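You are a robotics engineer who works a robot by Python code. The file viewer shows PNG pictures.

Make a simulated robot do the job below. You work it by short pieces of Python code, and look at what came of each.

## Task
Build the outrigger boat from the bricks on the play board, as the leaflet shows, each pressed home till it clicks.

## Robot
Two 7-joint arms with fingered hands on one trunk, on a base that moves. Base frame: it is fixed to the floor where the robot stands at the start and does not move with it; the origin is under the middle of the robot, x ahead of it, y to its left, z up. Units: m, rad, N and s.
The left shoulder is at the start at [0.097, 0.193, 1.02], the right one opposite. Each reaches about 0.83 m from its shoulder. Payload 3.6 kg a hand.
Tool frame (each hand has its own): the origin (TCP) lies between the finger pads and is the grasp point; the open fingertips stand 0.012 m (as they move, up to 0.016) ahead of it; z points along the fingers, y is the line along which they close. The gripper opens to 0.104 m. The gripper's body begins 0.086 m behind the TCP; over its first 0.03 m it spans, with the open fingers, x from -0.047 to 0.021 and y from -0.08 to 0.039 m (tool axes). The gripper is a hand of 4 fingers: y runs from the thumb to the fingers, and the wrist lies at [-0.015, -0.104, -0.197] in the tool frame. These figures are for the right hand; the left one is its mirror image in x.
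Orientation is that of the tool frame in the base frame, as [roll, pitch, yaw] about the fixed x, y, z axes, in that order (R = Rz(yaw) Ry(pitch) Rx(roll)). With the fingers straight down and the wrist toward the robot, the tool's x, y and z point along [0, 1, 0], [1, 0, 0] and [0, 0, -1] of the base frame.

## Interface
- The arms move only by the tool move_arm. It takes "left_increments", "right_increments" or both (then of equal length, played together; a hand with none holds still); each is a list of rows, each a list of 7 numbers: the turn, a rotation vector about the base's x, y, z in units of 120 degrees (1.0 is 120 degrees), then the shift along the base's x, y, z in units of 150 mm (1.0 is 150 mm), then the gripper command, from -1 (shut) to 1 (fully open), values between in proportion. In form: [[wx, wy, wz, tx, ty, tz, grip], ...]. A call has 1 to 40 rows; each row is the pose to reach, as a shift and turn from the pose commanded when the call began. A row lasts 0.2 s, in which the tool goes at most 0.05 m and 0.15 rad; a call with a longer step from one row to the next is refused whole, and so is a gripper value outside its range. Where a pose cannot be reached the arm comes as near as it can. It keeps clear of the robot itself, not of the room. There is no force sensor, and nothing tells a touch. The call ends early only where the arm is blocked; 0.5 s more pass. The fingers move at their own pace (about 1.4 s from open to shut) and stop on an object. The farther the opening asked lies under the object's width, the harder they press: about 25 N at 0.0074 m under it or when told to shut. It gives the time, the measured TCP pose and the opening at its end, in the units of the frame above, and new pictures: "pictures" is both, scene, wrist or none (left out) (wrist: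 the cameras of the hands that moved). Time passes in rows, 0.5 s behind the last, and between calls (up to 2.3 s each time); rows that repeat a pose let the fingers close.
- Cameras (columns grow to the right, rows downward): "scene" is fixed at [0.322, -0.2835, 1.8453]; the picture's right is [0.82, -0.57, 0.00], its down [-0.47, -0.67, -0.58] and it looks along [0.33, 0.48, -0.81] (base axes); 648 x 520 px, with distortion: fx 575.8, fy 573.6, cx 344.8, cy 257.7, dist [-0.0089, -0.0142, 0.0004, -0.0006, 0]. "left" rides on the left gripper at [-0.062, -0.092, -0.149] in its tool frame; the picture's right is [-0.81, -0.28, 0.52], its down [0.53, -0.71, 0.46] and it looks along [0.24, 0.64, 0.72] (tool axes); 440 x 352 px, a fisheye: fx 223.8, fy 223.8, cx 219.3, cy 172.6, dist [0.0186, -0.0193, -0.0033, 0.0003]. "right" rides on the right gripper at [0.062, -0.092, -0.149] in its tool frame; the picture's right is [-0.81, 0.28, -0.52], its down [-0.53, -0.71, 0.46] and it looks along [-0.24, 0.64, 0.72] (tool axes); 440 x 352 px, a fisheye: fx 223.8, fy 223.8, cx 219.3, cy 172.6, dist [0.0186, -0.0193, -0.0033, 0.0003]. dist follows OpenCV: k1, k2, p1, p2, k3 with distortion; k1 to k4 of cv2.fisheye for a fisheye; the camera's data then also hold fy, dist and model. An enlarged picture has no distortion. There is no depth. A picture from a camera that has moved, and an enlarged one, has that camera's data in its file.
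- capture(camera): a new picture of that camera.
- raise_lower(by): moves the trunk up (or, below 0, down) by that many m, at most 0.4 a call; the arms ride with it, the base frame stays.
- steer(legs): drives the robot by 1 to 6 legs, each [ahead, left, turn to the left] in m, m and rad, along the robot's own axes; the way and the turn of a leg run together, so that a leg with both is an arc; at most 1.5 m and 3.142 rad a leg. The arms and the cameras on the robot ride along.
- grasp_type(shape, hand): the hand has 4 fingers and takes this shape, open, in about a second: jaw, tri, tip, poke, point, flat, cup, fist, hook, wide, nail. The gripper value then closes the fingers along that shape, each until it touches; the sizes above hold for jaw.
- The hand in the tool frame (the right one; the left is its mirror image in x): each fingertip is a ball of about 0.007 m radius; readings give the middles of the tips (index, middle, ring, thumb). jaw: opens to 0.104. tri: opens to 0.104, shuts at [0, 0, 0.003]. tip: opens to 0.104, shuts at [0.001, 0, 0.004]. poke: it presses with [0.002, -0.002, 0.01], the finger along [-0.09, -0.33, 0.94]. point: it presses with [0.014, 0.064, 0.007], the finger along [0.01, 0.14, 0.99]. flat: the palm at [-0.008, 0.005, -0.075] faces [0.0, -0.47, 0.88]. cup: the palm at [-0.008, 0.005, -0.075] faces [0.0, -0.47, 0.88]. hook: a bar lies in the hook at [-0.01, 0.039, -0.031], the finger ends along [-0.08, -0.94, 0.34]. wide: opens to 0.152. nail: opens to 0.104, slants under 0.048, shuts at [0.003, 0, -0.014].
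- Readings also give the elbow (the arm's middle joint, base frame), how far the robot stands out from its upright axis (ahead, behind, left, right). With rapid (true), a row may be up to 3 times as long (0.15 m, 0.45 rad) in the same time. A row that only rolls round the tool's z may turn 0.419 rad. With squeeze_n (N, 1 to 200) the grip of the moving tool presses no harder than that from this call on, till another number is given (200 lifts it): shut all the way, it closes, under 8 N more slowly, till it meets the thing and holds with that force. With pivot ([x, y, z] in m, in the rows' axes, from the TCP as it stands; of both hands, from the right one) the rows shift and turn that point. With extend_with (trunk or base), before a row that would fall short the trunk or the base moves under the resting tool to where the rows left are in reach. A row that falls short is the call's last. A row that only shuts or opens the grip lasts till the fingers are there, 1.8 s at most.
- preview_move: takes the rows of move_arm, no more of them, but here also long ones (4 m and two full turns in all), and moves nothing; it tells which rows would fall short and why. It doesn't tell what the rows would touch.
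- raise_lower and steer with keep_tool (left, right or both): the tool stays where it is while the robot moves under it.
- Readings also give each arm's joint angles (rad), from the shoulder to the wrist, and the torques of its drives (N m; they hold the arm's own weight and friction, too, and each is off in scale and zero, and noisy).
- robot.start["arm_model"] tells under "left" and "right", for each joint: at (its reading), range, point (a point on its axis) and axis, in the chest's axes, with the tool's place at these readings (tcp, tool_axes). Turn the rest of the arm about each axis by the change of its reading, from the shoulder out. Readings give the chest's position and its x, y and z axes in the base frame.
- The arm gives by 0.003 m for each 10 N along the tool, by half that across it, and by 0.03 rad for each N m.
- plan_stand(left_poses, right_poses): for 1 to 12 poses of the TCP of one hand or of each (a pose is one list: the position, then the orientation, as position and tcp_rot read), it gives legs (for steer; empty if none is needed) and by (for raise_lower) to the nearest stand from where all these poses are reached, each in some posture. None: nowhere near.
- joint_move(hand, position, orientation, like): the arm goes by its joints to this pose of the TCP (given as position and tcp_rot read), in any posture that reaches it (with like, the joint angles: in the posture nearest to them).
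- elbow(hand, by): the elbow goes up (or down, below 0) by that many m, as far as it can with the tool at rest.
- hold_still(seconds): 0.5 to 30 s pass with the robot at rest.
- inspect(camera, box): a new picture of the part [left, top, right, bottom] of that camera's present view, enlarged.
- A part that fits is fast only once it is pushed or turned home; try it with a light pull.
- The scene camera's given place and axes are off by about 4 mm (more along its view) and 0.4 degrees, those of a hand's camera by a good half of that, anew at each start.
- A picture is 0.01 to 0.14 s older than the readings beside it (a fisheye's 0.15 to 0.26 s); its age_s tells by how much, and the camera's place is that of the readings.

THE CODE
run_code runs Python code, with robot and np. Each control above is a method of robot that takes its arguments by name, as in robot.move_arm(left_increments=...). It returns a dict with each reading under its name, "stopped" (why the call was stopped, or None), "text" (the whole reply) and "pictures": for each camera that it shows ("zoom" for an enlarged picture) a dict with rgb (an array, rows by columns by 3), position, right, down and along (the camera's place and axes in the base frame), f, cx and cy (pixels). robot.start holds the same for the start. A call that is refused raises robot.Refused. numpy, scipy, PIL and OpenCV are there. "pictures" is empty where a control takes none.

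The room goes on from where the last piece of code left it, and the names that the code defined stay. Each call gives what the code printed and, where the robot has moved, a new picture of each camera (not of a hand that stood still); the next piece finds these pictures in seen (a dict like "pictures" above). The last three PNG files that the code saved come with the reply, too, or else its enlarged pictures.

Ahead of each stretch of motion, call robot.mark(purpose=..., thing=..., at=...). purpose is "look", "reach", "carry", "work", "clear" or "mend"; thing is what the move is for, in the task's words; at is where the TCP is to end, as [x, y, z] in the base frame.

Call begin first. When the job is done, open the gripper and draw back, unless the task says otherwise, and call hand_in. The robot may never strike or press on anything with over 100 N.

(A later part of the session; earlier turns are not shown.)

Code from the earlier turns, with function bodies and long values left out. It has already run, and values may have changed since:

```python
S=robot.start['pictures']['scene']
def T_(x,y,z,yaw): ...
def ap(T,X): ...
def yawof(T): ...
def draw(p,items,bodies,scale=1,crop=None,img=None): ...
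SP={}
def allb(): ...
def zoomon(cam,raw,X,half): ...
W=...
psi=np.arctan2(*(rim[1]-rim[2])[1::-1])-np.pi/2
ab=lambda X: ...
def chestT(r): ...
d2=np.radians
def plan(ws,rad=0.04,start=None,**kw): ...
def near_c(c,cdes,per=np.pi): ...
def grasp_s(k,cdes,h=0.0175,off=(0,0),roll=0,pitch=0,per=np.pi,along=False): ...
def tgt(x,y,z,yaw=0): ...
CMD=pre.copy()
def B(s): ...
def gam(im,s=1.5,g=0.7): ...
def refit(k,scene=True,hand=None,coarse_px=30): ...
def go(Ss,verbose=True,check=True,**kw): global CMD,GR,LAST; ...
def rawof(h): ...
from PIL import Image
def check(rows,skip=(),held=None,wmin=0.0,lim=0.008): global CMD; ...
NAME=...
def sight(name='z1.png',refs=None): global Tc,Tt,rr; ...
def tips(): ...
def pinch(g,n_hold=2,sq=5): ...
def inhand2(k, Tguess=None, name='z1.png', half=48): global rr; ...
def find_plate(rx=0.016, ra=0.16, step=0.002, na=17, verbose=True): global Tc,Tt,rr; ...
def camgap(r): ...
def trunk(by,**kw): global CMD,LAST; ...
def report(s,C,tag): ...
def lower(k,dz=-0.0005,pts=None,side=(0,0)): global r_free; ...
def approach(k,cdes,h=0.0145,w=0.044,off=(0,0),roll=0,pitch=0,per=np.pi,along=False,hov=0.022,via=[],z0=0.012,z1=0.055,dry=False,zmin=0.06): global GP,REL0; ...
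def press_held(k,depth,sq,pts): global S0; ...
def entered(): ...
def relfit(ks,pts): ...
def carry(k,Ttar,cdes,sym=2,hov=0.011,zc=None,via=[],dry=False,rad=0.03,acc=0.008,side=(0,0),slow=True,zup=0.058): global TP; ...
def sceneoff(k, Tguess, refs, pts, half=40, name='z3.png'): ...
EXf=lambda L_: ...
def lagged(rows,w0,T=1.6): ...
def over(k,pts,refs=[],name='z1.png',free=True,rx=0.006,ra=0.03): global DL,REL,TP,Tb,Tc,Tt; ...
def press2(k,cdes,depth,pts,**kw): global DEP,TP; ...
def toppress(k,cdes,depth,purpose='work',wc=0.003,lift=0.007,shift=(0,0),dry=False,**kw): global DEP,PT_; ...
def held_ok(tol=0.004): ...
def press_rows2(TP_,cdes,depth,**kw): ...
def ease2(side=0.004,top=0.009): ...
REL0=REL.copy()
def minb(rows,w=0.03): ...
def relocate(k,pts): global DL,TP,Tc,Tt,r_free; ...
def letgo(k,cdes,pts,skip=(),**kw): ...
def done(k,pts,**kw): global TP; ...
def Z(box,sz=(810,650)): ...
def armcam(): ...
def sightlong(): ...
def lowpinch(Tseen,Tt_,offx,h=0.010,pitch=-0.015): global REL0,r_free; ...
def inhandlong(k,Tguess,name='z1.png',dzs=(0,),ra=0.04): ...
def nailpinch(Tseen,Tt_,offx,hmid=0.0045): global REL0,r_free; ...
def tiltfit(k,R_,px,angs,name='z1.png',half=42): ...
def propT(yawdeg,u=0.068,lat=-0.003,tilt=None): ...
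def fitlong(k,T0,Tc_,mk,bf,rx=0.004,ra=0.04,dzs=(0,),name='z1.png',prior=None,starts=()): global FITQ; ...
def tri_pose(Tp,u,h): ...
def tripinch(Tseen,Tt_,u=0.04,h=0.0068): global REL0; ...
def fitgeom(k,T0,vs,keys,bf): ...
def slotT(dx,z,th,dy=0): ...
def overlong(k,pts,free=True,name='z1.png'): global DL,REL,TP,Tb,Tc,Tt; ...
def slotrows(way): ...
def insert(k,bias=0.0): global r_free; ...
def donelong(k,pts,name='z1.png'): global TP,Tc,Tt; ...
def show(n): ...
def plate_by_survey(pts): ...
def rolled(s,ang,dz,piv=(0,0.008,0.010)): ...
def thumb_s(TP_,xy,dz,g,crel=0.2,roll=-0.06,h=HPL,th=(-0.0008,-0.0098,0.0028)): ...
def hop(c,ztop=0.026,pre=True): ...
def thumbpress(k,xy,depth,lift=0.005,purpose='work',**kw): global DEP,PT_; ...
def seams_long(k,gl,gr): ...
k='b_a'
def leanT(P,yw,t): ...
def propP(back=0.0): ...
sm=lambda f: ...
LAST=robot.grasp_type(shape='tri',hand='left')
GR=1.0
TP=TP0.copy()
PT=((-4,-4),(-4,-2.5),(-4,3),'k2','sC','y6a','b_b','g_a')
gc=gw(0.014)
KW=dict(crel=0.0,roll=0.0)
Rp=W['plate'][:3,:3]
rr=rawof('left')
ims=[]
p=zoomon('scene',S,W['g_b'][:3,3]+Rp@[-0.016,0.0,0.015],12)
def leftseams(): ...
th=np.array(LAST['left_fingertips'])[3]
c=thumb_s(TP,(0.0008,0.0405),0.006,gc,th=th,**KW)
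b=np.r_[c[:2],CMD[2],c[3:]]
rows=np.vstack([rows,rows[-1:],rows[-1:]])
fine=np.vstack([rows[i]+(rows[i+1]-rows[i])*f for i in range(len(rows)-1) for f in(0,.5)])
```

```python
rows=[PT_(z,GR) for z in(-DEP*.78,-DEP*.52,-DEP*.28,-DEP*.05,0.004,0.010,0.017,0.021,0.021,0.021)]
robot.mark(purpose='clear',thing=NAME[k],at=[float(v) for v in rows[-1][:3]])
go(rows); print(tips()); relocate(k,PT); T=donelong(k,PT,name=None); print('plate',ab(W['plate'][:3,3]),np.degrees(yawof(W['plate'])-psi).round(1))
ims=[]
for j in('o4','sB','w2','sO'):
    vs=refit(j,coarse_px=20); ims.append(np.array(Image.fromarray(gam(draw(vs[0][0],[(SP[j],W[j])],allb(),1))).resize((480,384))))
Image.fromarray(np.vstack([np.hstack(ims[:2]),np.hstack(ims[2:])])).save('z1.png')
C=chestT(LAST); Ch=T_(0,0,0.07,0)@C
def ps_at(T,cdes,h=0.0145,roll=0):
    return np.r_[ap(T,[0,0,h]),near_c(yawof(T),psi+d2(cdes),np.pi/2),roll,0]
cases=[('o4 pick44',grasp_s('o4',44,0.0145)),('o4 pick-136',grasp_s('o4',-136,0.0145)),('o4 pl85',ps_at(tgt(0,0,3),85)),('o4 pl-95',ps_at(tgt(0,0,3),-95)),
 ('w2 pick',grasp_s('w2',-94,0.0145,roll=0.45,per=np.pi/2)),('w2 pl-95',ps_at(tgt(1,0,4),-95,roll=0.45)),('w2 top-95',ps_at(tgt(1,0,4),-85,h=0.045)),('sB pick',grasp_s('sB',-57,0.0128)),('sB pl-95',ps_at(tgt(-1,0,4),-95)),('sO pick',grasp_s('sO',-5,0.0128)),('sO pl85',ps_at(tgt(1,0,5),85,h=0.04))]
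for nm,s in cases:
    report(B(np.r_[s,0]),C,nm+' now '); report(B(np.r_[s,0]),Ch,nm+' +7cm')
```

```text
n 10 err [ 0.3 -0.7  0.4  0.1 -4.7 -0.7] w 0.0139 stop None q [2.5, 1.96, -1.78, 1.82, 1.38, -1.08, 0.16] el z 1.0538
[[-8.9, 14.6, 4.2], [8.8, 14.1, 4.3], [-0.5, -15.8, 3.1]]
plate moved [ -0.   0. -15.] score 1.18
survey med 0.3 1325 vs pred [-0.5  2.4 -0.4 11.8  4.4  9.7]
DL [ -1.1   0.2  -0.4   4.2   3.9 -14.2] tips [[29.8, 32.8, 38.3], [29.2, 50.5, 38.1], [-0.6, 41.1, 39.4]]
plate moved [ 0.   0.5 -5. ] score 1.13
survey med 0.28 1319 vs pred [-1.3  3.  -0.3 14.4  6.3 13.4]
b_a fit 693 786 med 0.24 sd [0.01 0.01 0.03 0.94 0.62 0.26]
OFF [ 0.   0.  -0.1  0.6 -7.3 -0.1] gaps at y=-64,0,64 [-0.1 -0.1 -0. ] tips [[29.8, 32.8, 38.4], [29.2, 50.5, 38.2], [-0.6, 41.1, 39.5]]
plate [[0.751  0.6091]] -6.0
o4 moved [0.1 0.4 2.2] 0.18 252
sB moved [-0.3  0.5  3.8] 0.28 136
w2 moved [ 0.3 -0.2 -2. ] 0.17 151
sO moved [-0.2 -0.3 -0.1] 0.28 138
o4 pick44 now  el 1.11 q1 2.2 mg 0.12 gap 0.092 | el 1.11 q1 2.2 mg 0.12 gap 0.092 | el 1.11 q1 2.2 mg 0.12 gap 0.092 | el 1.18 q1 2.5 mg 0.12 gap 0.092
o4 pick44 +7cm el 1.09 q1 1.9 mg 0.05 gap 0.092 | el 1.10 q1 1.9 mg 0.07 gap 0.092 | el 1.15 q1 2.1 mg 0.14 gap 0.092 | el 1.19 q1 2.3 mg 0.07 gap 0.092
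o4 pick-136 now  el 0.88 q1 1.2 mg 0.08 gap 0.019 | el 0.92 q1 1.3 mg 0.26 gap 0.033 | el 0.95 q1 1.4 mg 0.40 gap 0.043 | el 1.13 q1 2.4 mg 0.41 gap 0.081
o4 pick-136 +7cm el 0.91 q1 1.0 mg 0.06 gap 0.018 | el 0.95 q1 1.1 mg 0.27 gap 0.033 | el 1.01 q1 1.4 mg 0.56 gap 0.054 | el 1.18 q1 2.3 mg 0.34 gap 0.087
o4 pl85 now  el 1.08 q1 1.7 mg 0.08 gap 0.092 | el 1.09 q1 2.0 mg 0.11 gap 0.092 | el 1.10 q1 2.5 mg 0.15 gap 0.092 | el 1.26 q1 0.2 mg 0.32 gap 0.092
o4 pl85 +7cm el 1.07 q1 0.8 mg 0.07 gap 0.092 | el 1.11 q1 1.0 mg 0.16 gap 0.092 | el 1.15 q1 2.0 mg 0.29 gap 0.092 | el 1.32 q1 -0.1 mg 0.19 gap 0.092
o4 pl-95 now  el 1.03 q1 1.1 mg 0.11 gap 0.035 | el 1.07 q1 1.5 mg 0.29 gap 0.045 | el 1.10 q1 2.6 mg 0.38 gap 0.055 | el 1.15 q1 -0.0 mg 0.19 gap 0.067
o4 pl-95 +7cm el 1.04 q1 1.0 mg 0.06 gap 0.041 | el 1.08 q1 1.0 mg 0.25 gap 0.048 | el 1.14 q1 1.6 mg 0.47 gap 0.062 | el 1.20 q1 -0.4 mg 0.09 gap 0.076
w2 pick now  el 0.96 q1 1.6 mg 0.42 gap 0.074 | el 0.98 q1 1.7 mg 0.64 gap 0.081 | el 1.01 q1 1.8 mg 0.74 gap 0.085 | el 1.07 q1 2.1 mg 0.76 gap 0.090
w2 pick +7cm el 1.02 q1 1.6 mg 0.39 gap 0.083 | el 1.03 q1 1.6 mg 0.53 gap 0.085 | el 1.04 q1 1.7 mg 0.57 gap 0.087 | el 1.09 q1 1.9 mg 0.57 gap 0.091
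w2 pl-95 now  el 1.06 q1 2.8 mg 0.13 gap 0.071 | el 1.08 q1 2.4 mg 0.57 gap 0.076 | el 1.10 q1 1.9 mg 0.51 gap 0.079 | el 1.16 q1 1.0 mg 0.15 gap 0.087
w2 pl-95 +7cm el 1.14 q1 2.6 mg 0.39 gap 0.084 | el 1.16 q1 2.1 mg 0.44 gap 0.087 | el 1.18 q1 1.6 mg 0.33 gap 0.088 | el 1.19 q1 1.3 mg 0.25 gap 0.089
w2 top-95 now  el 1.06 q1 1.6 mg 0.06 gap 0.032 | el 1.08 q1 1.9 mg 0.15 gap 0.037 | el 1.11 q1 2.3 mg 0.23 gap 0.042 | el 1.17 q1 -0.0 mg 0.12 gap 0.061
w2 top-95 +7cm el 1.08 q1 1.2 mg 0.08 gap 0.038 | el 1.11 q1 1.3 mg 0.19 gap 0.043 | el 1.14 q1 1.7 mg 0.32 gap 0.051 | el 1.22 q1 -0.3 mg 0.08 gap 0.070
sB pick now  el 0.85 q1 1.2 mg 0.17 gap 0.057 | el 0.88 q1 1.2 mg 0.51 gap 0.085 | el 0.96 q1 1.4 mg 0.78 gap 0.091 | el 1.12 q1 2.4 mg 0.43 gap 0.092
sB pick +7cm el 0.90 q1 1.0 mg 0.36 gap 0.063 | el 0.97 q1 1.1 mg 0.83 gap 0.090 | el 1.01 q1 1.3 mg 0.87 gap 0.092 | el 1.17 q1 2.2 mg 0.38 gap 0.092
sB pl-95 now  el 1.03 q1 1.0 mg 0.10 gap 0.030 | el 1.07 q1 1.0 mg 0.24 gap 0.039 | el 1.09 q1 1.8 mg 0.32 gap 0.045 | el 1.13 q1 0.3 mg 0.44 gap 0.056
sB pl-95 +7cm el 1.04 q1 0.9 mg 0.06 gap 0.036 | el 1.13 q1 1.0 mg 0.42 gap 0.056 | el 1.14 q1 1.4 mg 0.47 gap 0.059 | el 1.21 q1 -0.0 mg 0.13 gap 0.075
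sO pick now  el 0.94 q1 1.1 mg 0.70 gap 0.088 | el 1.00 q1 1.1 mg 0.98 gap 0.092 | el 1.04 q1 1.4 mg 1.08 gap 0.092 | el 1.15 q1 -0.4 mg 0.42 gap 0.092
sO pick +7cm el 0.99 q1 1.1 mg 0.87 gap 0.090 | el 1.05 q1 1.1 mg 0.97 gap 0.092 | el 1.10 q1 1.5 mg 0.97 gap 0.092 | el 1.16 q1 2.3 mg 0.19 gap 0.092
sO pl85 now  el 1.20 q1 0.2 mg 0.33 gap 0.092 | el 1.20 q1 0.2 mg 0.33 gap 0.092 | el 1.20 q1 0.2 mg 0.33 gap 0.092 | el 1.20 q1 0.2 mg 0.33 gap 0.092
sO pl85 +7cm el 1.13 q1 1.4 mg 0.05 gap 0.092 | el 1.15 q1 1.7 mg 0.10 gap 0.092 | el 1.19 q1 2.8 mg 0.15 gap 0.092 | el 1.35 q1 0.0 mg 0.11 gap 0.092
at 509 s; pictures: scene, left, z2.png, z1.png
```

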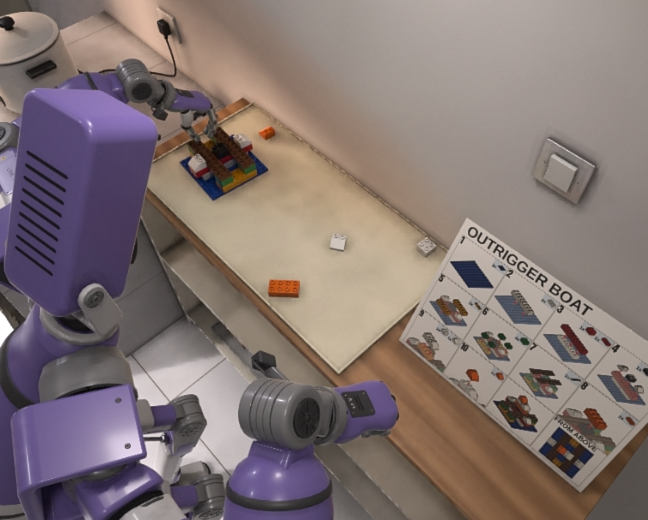

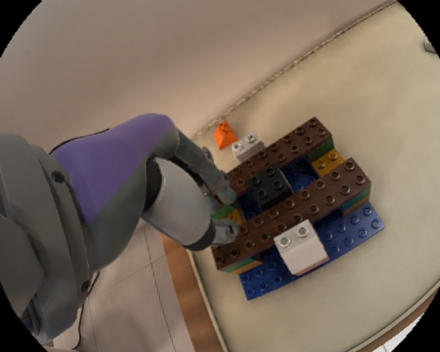

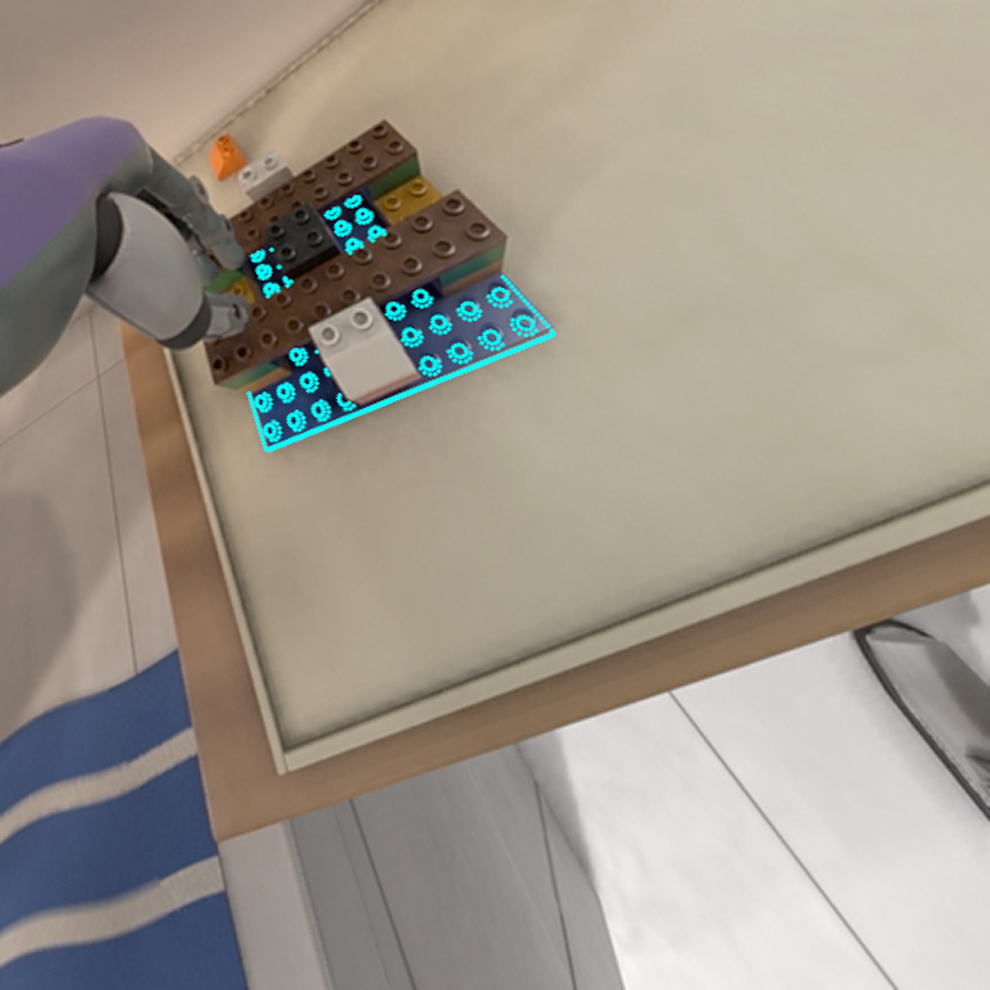

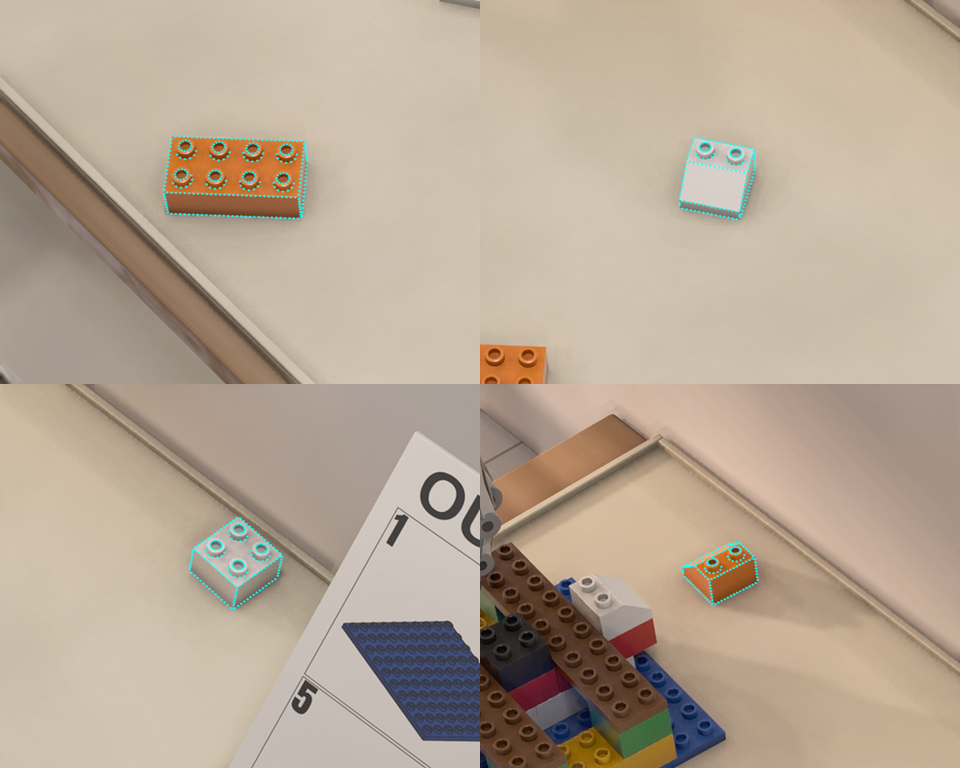

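```python
plate_by_survey(PT); print('plate',ab(W['plate'][:3,3]),np.degrees(yawof(W['plate'])-psi).round(1))
gm=grasp_s('o4',-136,0.0145)
robot.mark(purpose='reach',thing=NAME['o4'],at=[float(v) for v in B(gm)[:3]])
trunk(0.07); print(np.round(LAST['left_joint angles'],2),LAST['left_elbow'],LAST['right_position'])
rows=approach('o4',-136,z0=0.0,z1=0.07,dry=True)
print(minb(rows)[-1],robot.start['arm_model']['left']['range'])
```

```text
survey med 0.28 1321 vs pred [-1.3  3.  -0.3 14.4  6.3 13.3]
plate shift [ 0.5 -0.4 20. ]
plate [[0.7515 0.6087]] -4.8
left tool moved [-0.1  0.8 70.9] right [-0.3 -1.6 69.3] None took 1.5
err [ 0.2  0.1  1.3  0.1 -4.7 -0.7]
[ 1.44  1.96 -1.16  1.79  1.64 -0.71  0.2 ] [0.2432, 0.7536, 1.2239] [0.4962, -0.0786, 1.1293]
c -136 26 {'o4': 5.8} every row is in reach
0.167 [[-1.15192, 2.96706], [-0.40143, 2.56563], [-2.56563, 2.56563], [0.03491, 2.51327], [-2.86234, 2.86234], [-2.00713, 2.00713], [-3.00197, 3.00197]]
at 510 s; pictures: scene, right, left, 2815_zoom.png, 2816_zoom.png, 2817_zoom.png
```

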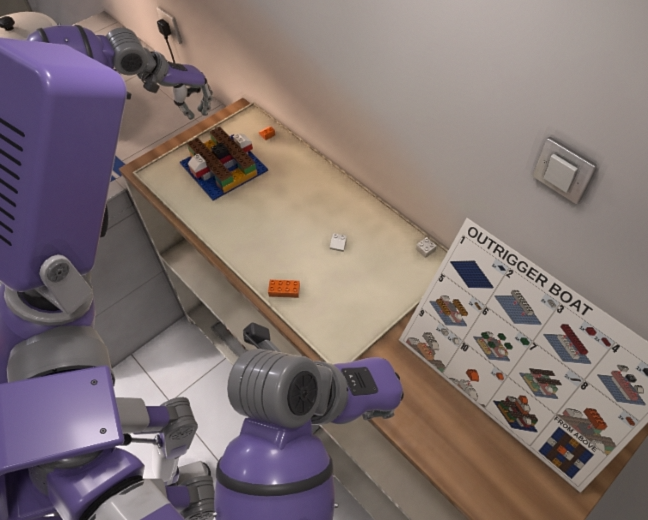

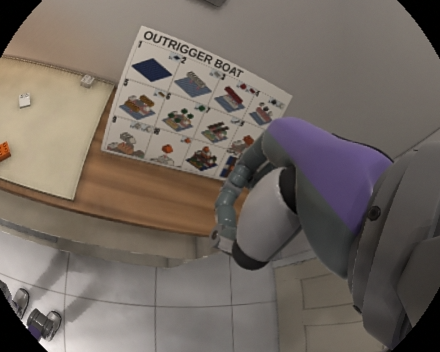

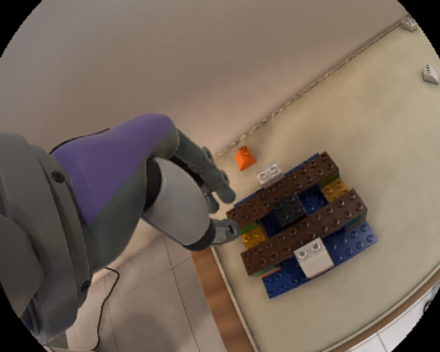

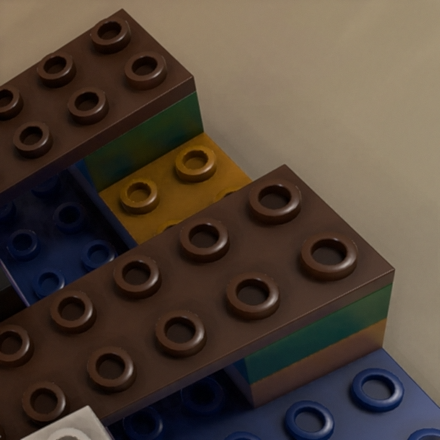

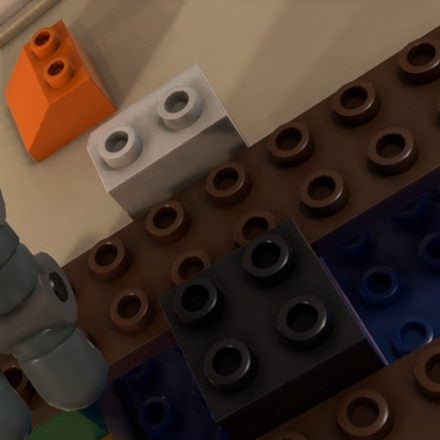

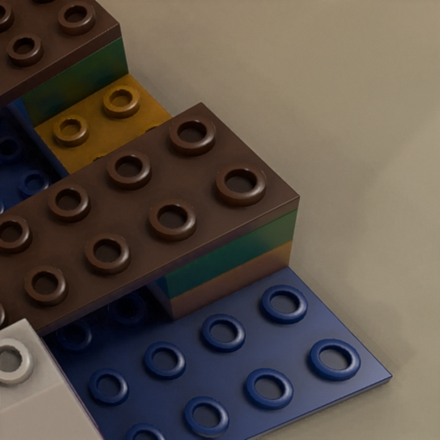

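```python
k='o4'
approach(k,-136,z0=0.0,z1=0.07); print('camgap',camgap(LAST).round(3),tips())
g=sight()
```

```text
c -136 26 {'o4': 5.8} every row is in reach
n 25 err [-1.2  0.6 -0.1  3.1  0.9  4.4] w 0.0425 stop None q [1.57, 0.88, -1.26, 1.76, 1.85, -1.31, -1.27] el z 1.0619
camgap 0.063 [[-8.6, 29.4, 4.4], [9.2, 28.9, 4.7], [0.2, -29.9, 3.4]]
o4 seen vs model [-2.8  2.  -0.6 -0.4 -1.7  2.3] med 0.23 173
grasp vs plan [-1.   3.3 -0.6  2.3  0.  -0. ]
at 516 s; pictures: scene, left, z1.png
```

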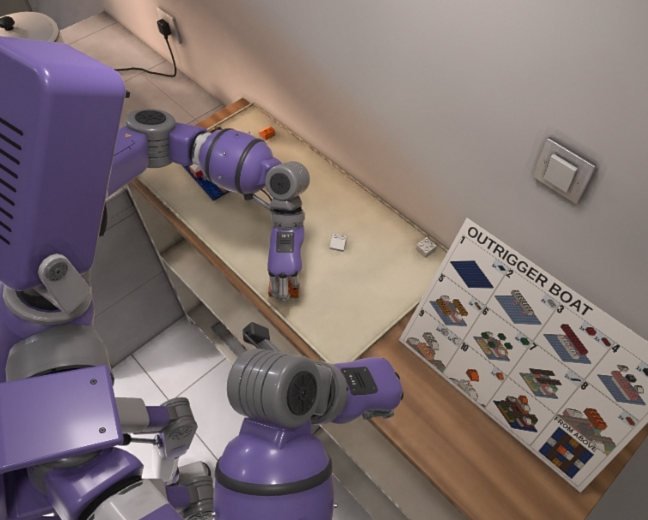

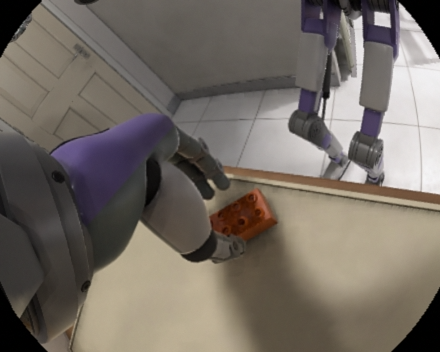

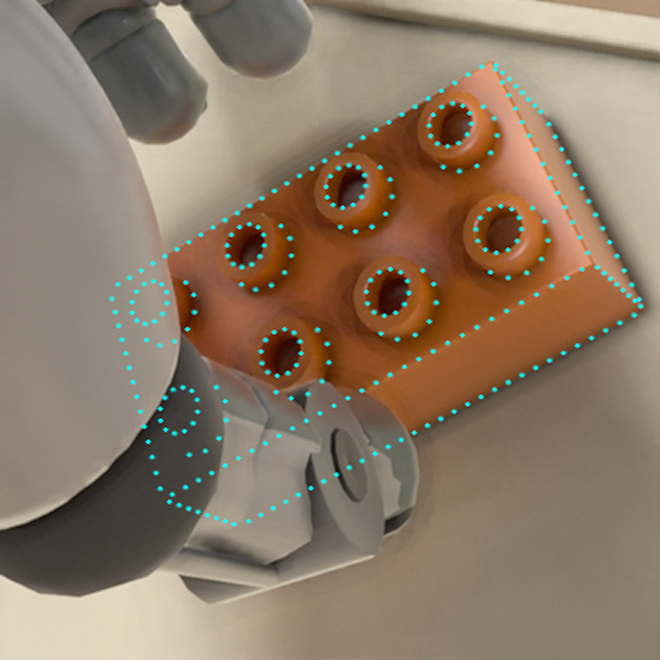

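```python
pinch(g,n_hold=4); REL=inhand2(k,REL0); print(held_ok(),LAST['left_width'])
rows=carry(k,tgt(0,0,3),-95,sym=2,zup=0.085,zc=0.115,hov=0.011,dry=True)
```

```text
n 9 err [-0.4  0.6  0.5  2.7  0.9  4.4] w 0.0273 stop None q [1.55, 0.88, -1.31, 1.74, 1.85, -1.27, -1.31] el z 1.0569
took 2.7 tips [[-8.5, 19.7, 3.9], [8.6, 20.0, 3.3], [-0.3, -23.2, 2.8]]
o4 in hand vs guess [  2.7   1.    2.3  -5.  -16.6 -49.3] med 0.21 109 137 tips [[-10.0, -21.3, 10.4], [7.1, -20.7, 10.7], [-3.9, 22.0, 11.6]] z 0.3
True 0.0273
c -92 tilt [-16.   5.] 21 {'k2': 7.5} every row is in reach
at 518 s; pictures: scene, left, z1.png
```

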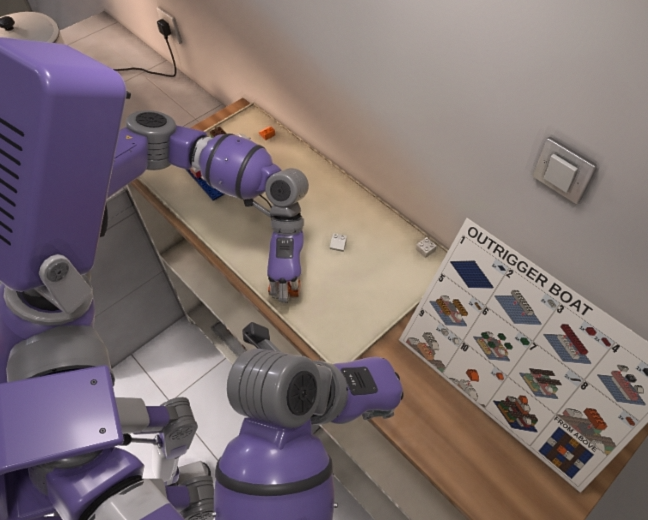

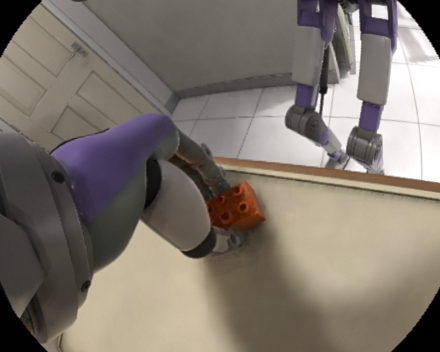

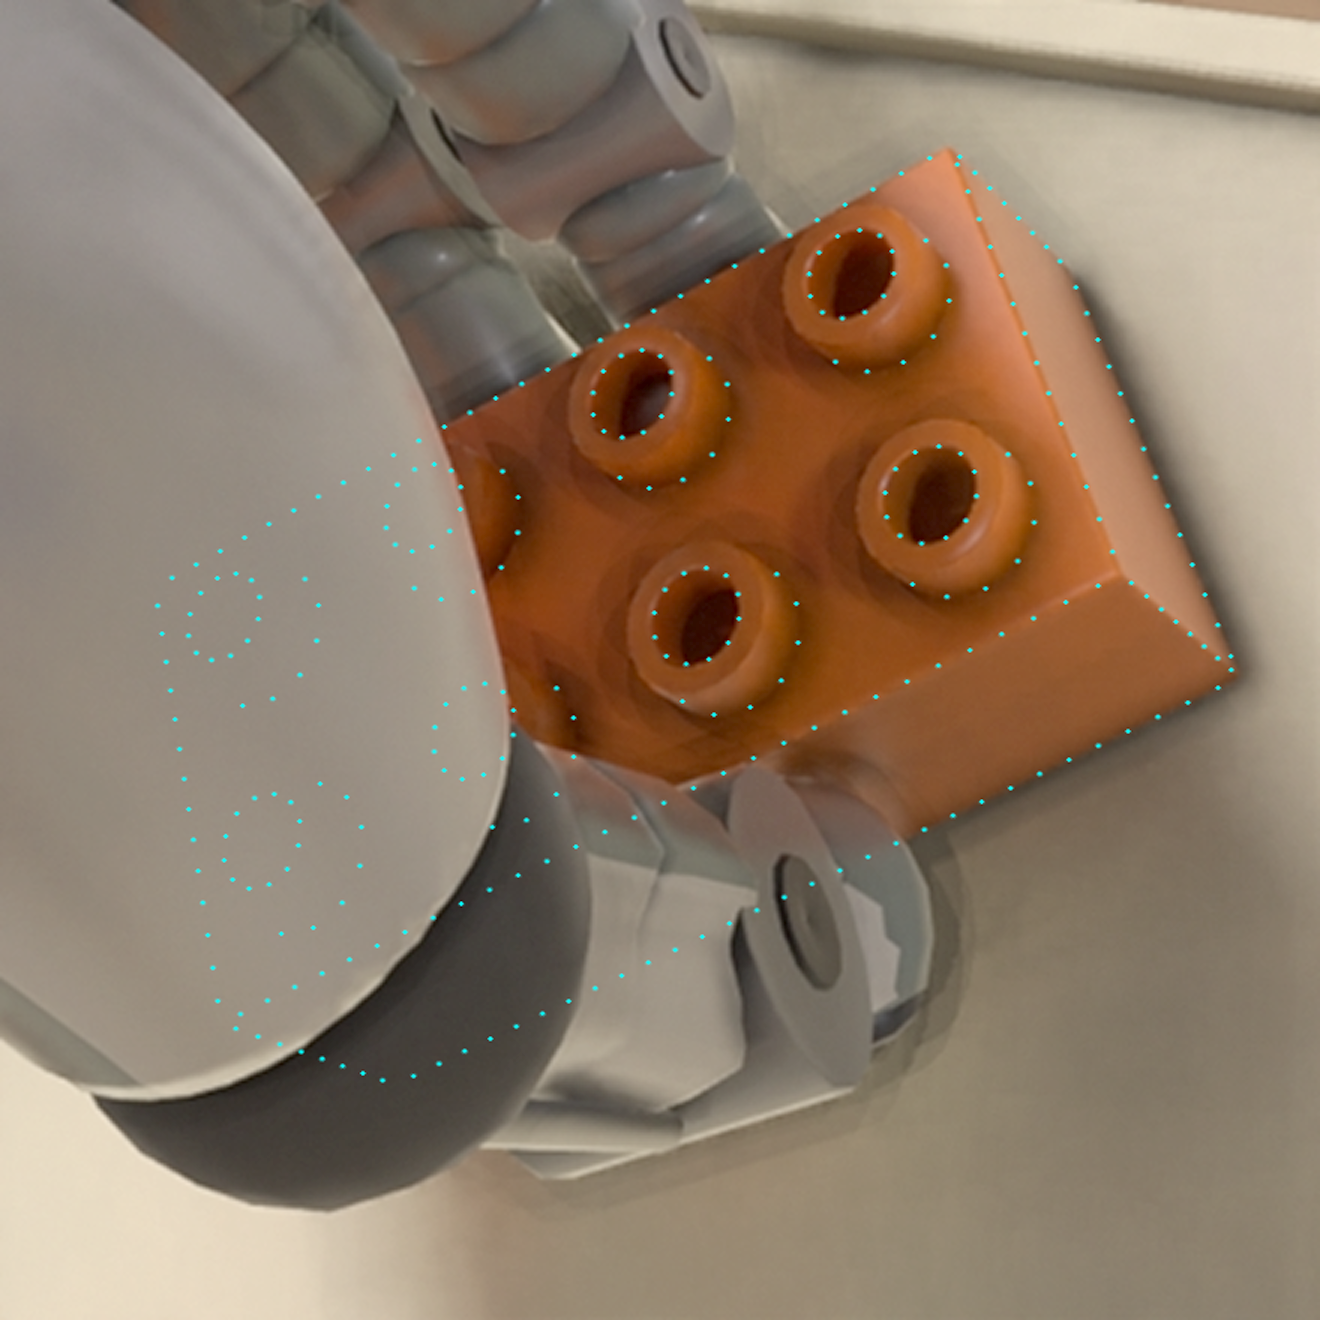

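```python
def EXf(L_):
    out=[]
    for e in L_:
        if isinstance(e,str): out.append((e,W[e][:3,3]+[0,0,.01]))
        elif isinstance(e[0],str): out.append((e[0],ap(W[e[0]],[e[1],0,.006])))
        else: out.append(('plate',tgt(e[0],e[1],0)[:3,3]))
    return out
_find_plate=find_plate
def find_plate(**kw):
    _find_plate(**kw); plate_by_survey(PT)
PT=((-4,3),(-4,-3),('b_a',0.055),('b_a',-0.055),('b_b',-0.055),'sC','y6b','g_b')
carry(k,tgt(0,0,3),-95,sym=2,zup=0.085,zc=0.115,hov=0.011); print('camgap',camgap(LAST).round(3),tips())
over(k,PT)
```

```text
c -92 tilt [-16.   5.] 21 {'k2': 7.5} every row is in reach
n 21 err [-0.2 -0.1  0.1 -4.1  3.3  1.2] w 0.0272 stop None q [1.45, 1.42, -1.04, 1.02, 2.17, -1.54, -1.71] el z 1.13
camgap 0.057 [[-8.5, 19.7, 3.9], [8.6, 20.0, 3.3], [-0.3, -23.2, 2.8]]
o4 in hand vs guess [  0.2   0.3   0.2   8.  -14.1  -3.1] med 0.24 111 137 tips [[-10.0, -21.5, 10.6], [7.1, -21.0, 10.6], [-4.0, 21.7, 11.3]] z 75.8
plate moved [-1.   0.5 10. ] score 1.28
survey med 0.33 1141 vs pred [ 1.6 -0.3  0.4 -4.3 -6.7 -6.9]
plate shift [  0.4  -0.6 -10.3]
survey med 0.32 1138 vs pred [ 0.5  0.4  0.8  1.  -1.6  0.4]
OFF [  0.5   1.6  11.2   7.  -16.6  -5.8]
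at 523 s; pictures: scene, left, z1.png, z2.png
```

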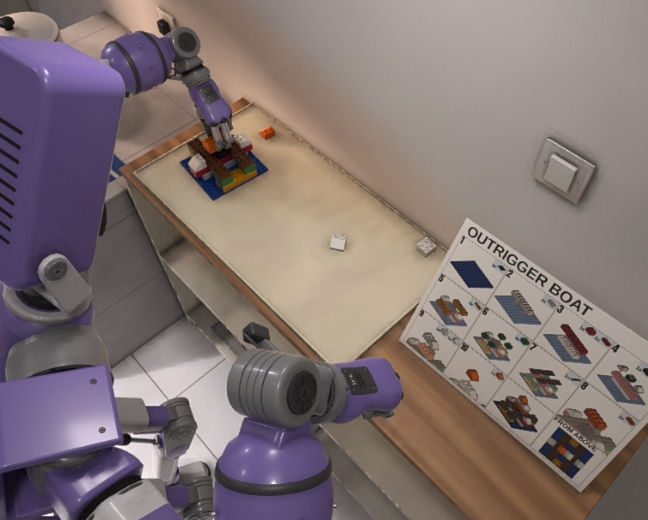

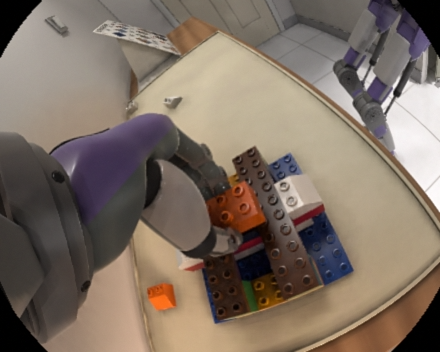

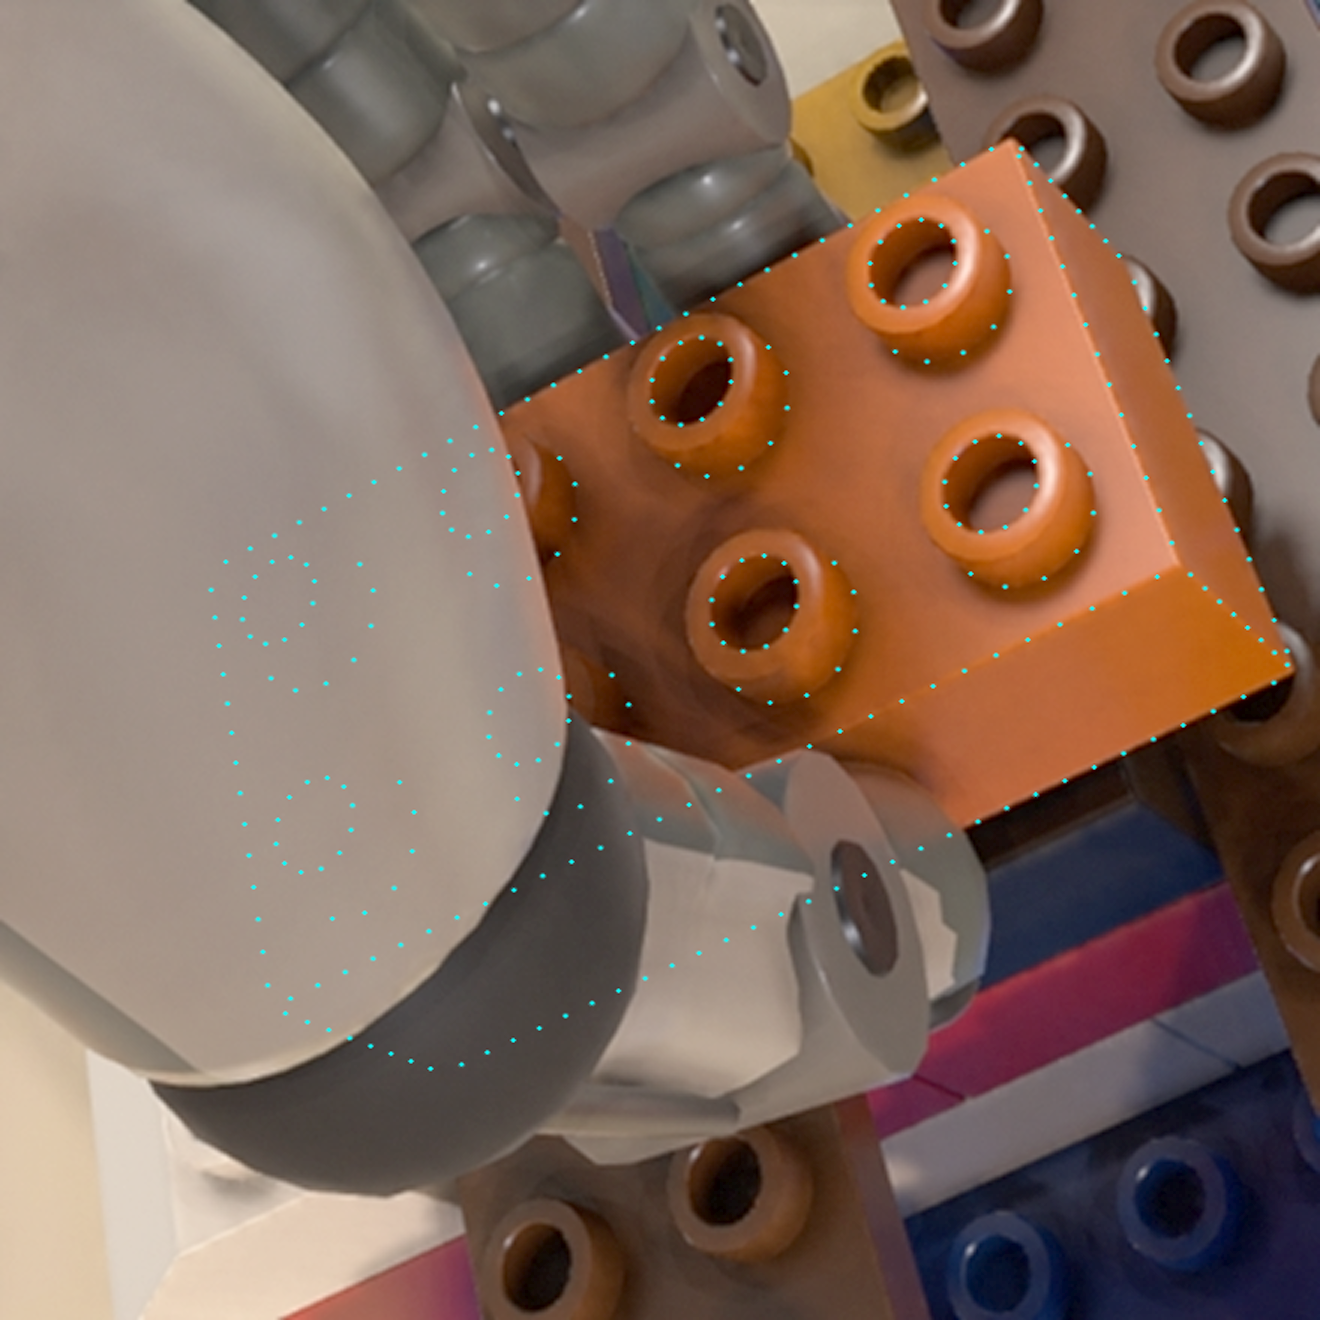

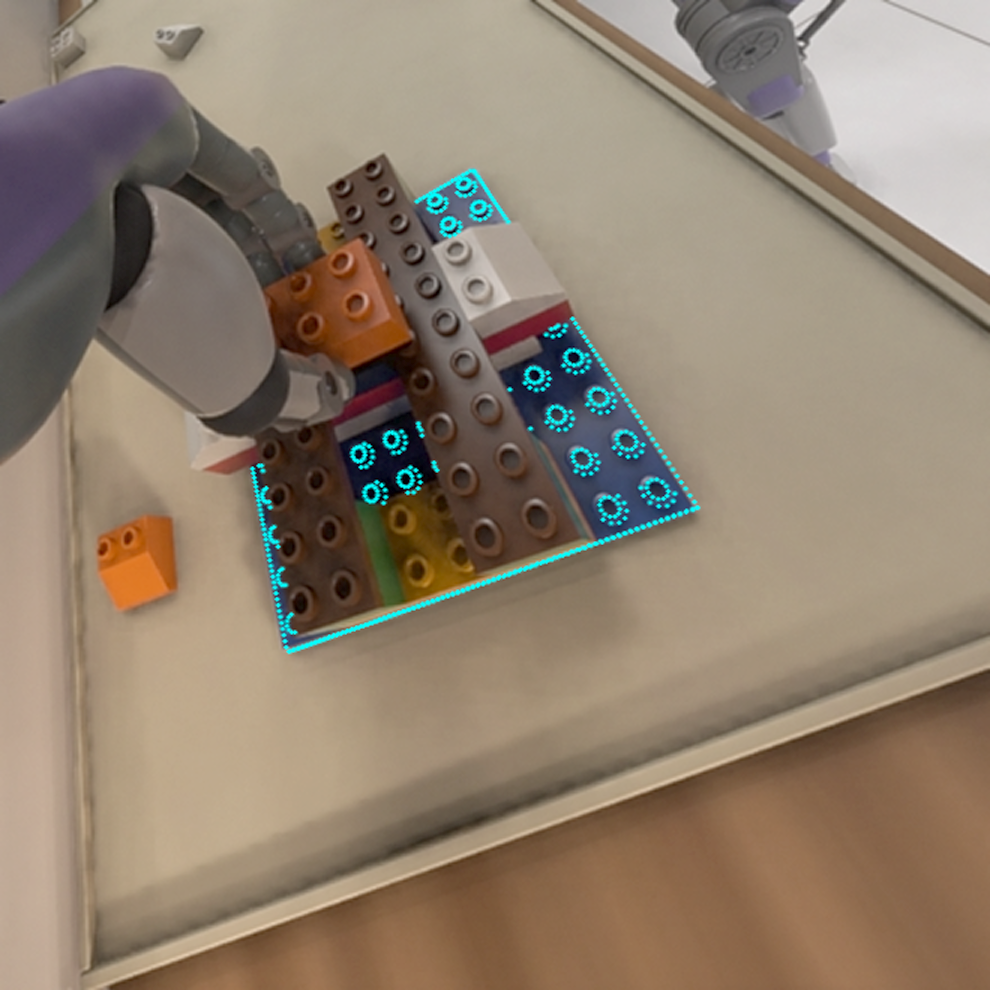

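```python
lower(k,dz=0.001,pts=PT); print(entered())
```

```text
n 7 err [-0.1  0.1  1.8 -0.8  2.2  0.3] w 0.026 stop None q [1.44, 1.4, -1.04, 0.99, 2.18, -1.55, -1.72] el z 1.1247
F [-0.   0.7  2.7] [[-8.5, 19.7, 3.9], [9.5, 19.8, 4.3], [-0.3, -23.2, 2.8]]
o4 in hand vs guess [-0.2  0.   0.3 -0.8 -6.7 -2.4] med 0.21 117 137 tips [[-9.7, -21.6, 10.3], [8.2, -20.7, 9.2], [-3.8, 21.7, 11.0]] z 67.2
survey med 0.33 1117 vs pred [ 0.1  0.9 -0.1  1.9 -2.8 -0.3]
OFF [-0.1 -0.   3.4 -2.1 -6.9  0.1]
along the view [-0.1 -0.1  3.3]
True
at 524 s; pictures: scene, left, z1.png
```

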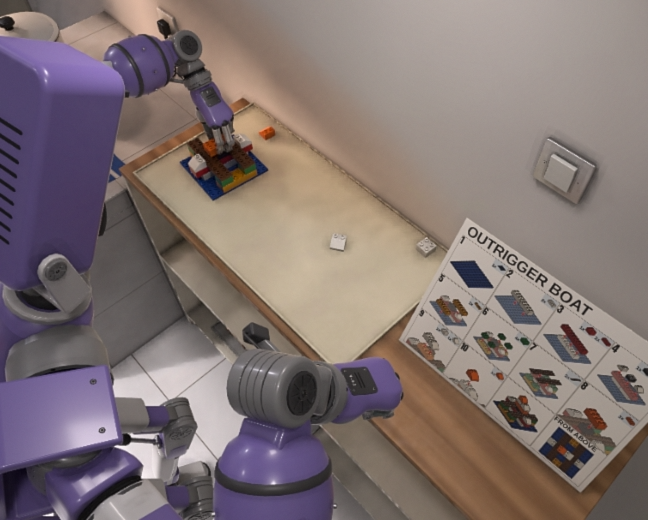

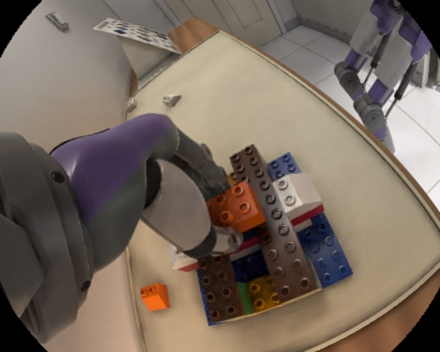

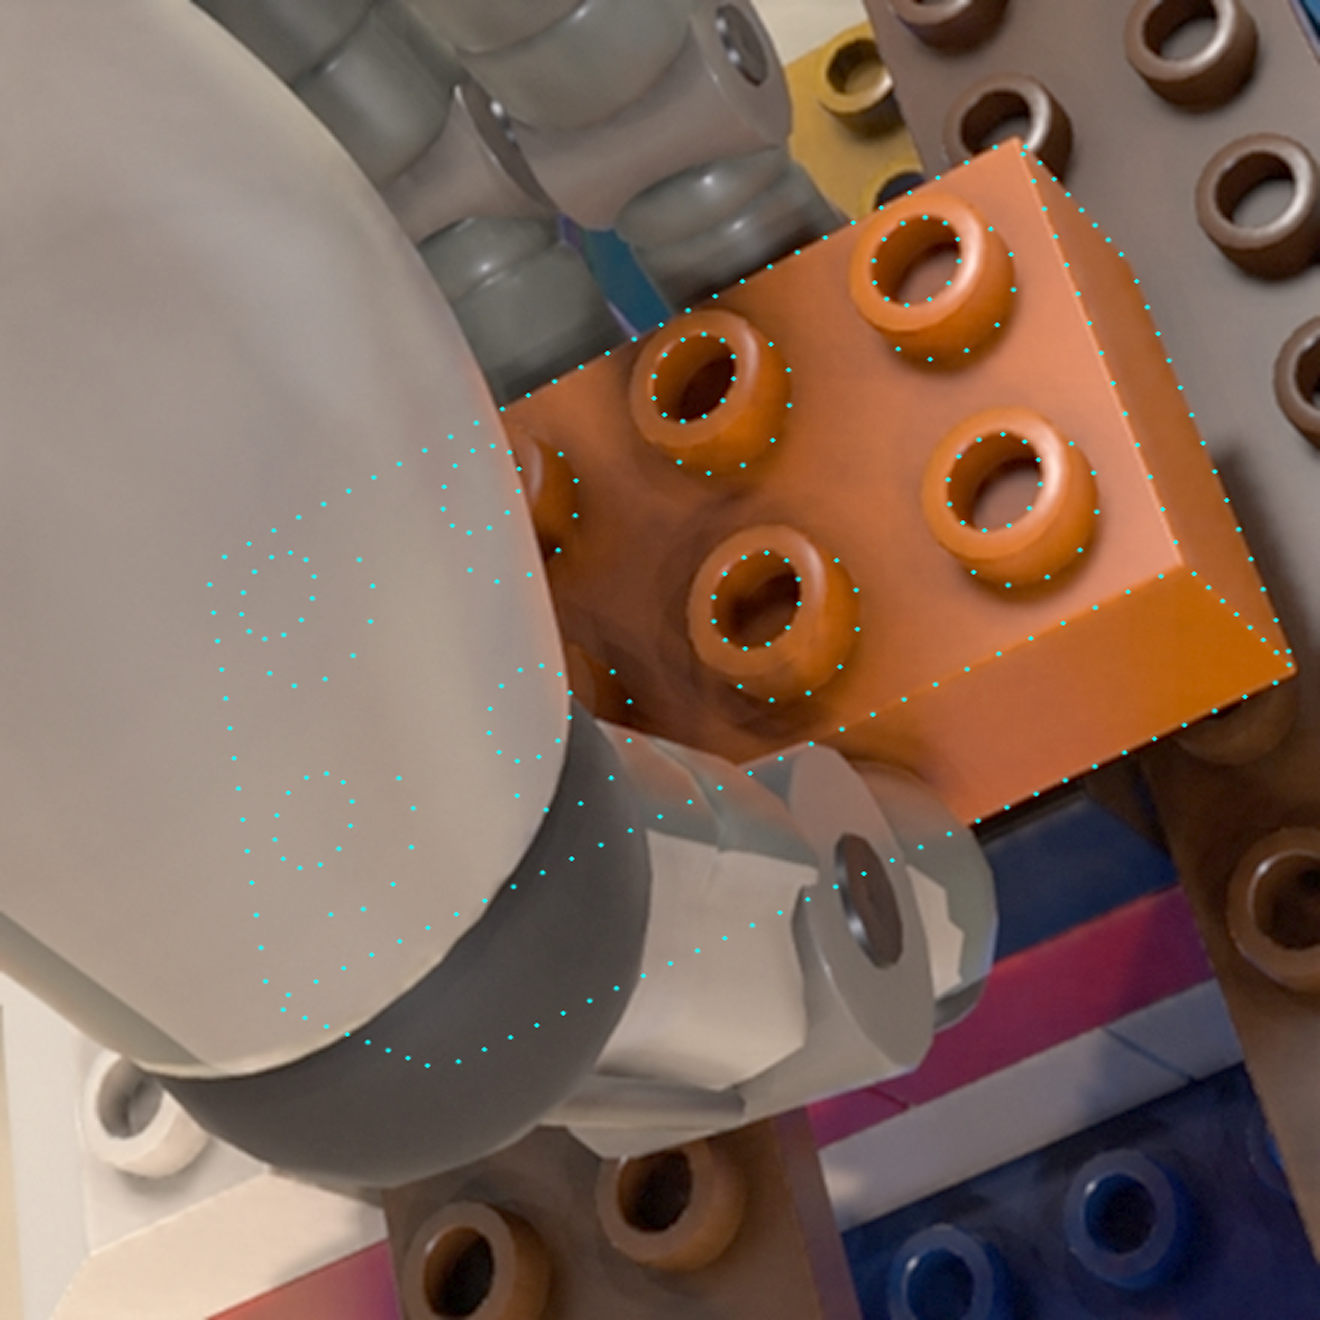

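```python
letgo(k,-95,PT,skip=['k2'],unload=0.0018,sgn=1)
toppress(k,-95,0.013,sgn=1)
T=done(k,PT)
```

```text
11 {} every row is in reach
n 11 err [ 0.9  0.7 -0.5  0.6 -3.8  1.5] w 0.0045 stop None q [1.4, 1.52, -1.03, 1.15, 2.24, -1.4, -1.54] el z 1.1488
plate moved [ 0.5 -0.5  5. ] score 1.38
survey med 0.33 1129 vs pred [ 0.1  0.4  0.8  0.4 -2.1 -3.7]
plate shift [-0.3  0.1 -3.5]
survey med 0.32 1128 vs pred [ 0.2  0.6  0.5  1.7 -0.8 -1. ]
DL [-0.4  0.6 -0.5 -0.5  4.4  2.3] tips [[-10.1, -8.2, 39.8], [8.3, -6.5, 39.1], [-4.0, 7.4, 40.5]]
(8, {'k2': 6.3}, 'every row is in reach')
n 8 err [ 1.   0.4 14.9  7.4  5.4 -2.1] w 0.0042 stop None q [1.37, 1.52, -1.03, 1.15, 2.26, -1.37, -1.57] el z 1.1469
F [-1.   2.5 27.6] [[-8.8, 7.8, 3.6], [8.8, 9.2, 4.1], [-1.3, -9.5, 3.1]]
plate moved [-0.5 -0.  15. ] score 1.43
survey med 0.32 1140 vs pred [  0.7  -1.8  -0.1  -7.4  -9.9 -10.9]
plate shift [ -0.8   0.6 -16.2]
survey med 0.35 1138 vs pred [ 0.5 -0.  -1.   1.  -2.4  0.6]
o4 FREE [ 0.  -0.1 -0.2  0.3 -6.8 -4.9] 89 106 tips(plate axes) [[-9.7, -8.7, 31.2], [7.8, -6.0, 30.8], [-6.4, 9.9, 31.7]]
at 529 s; pictures: scene, left, z2.png, z1.png
```

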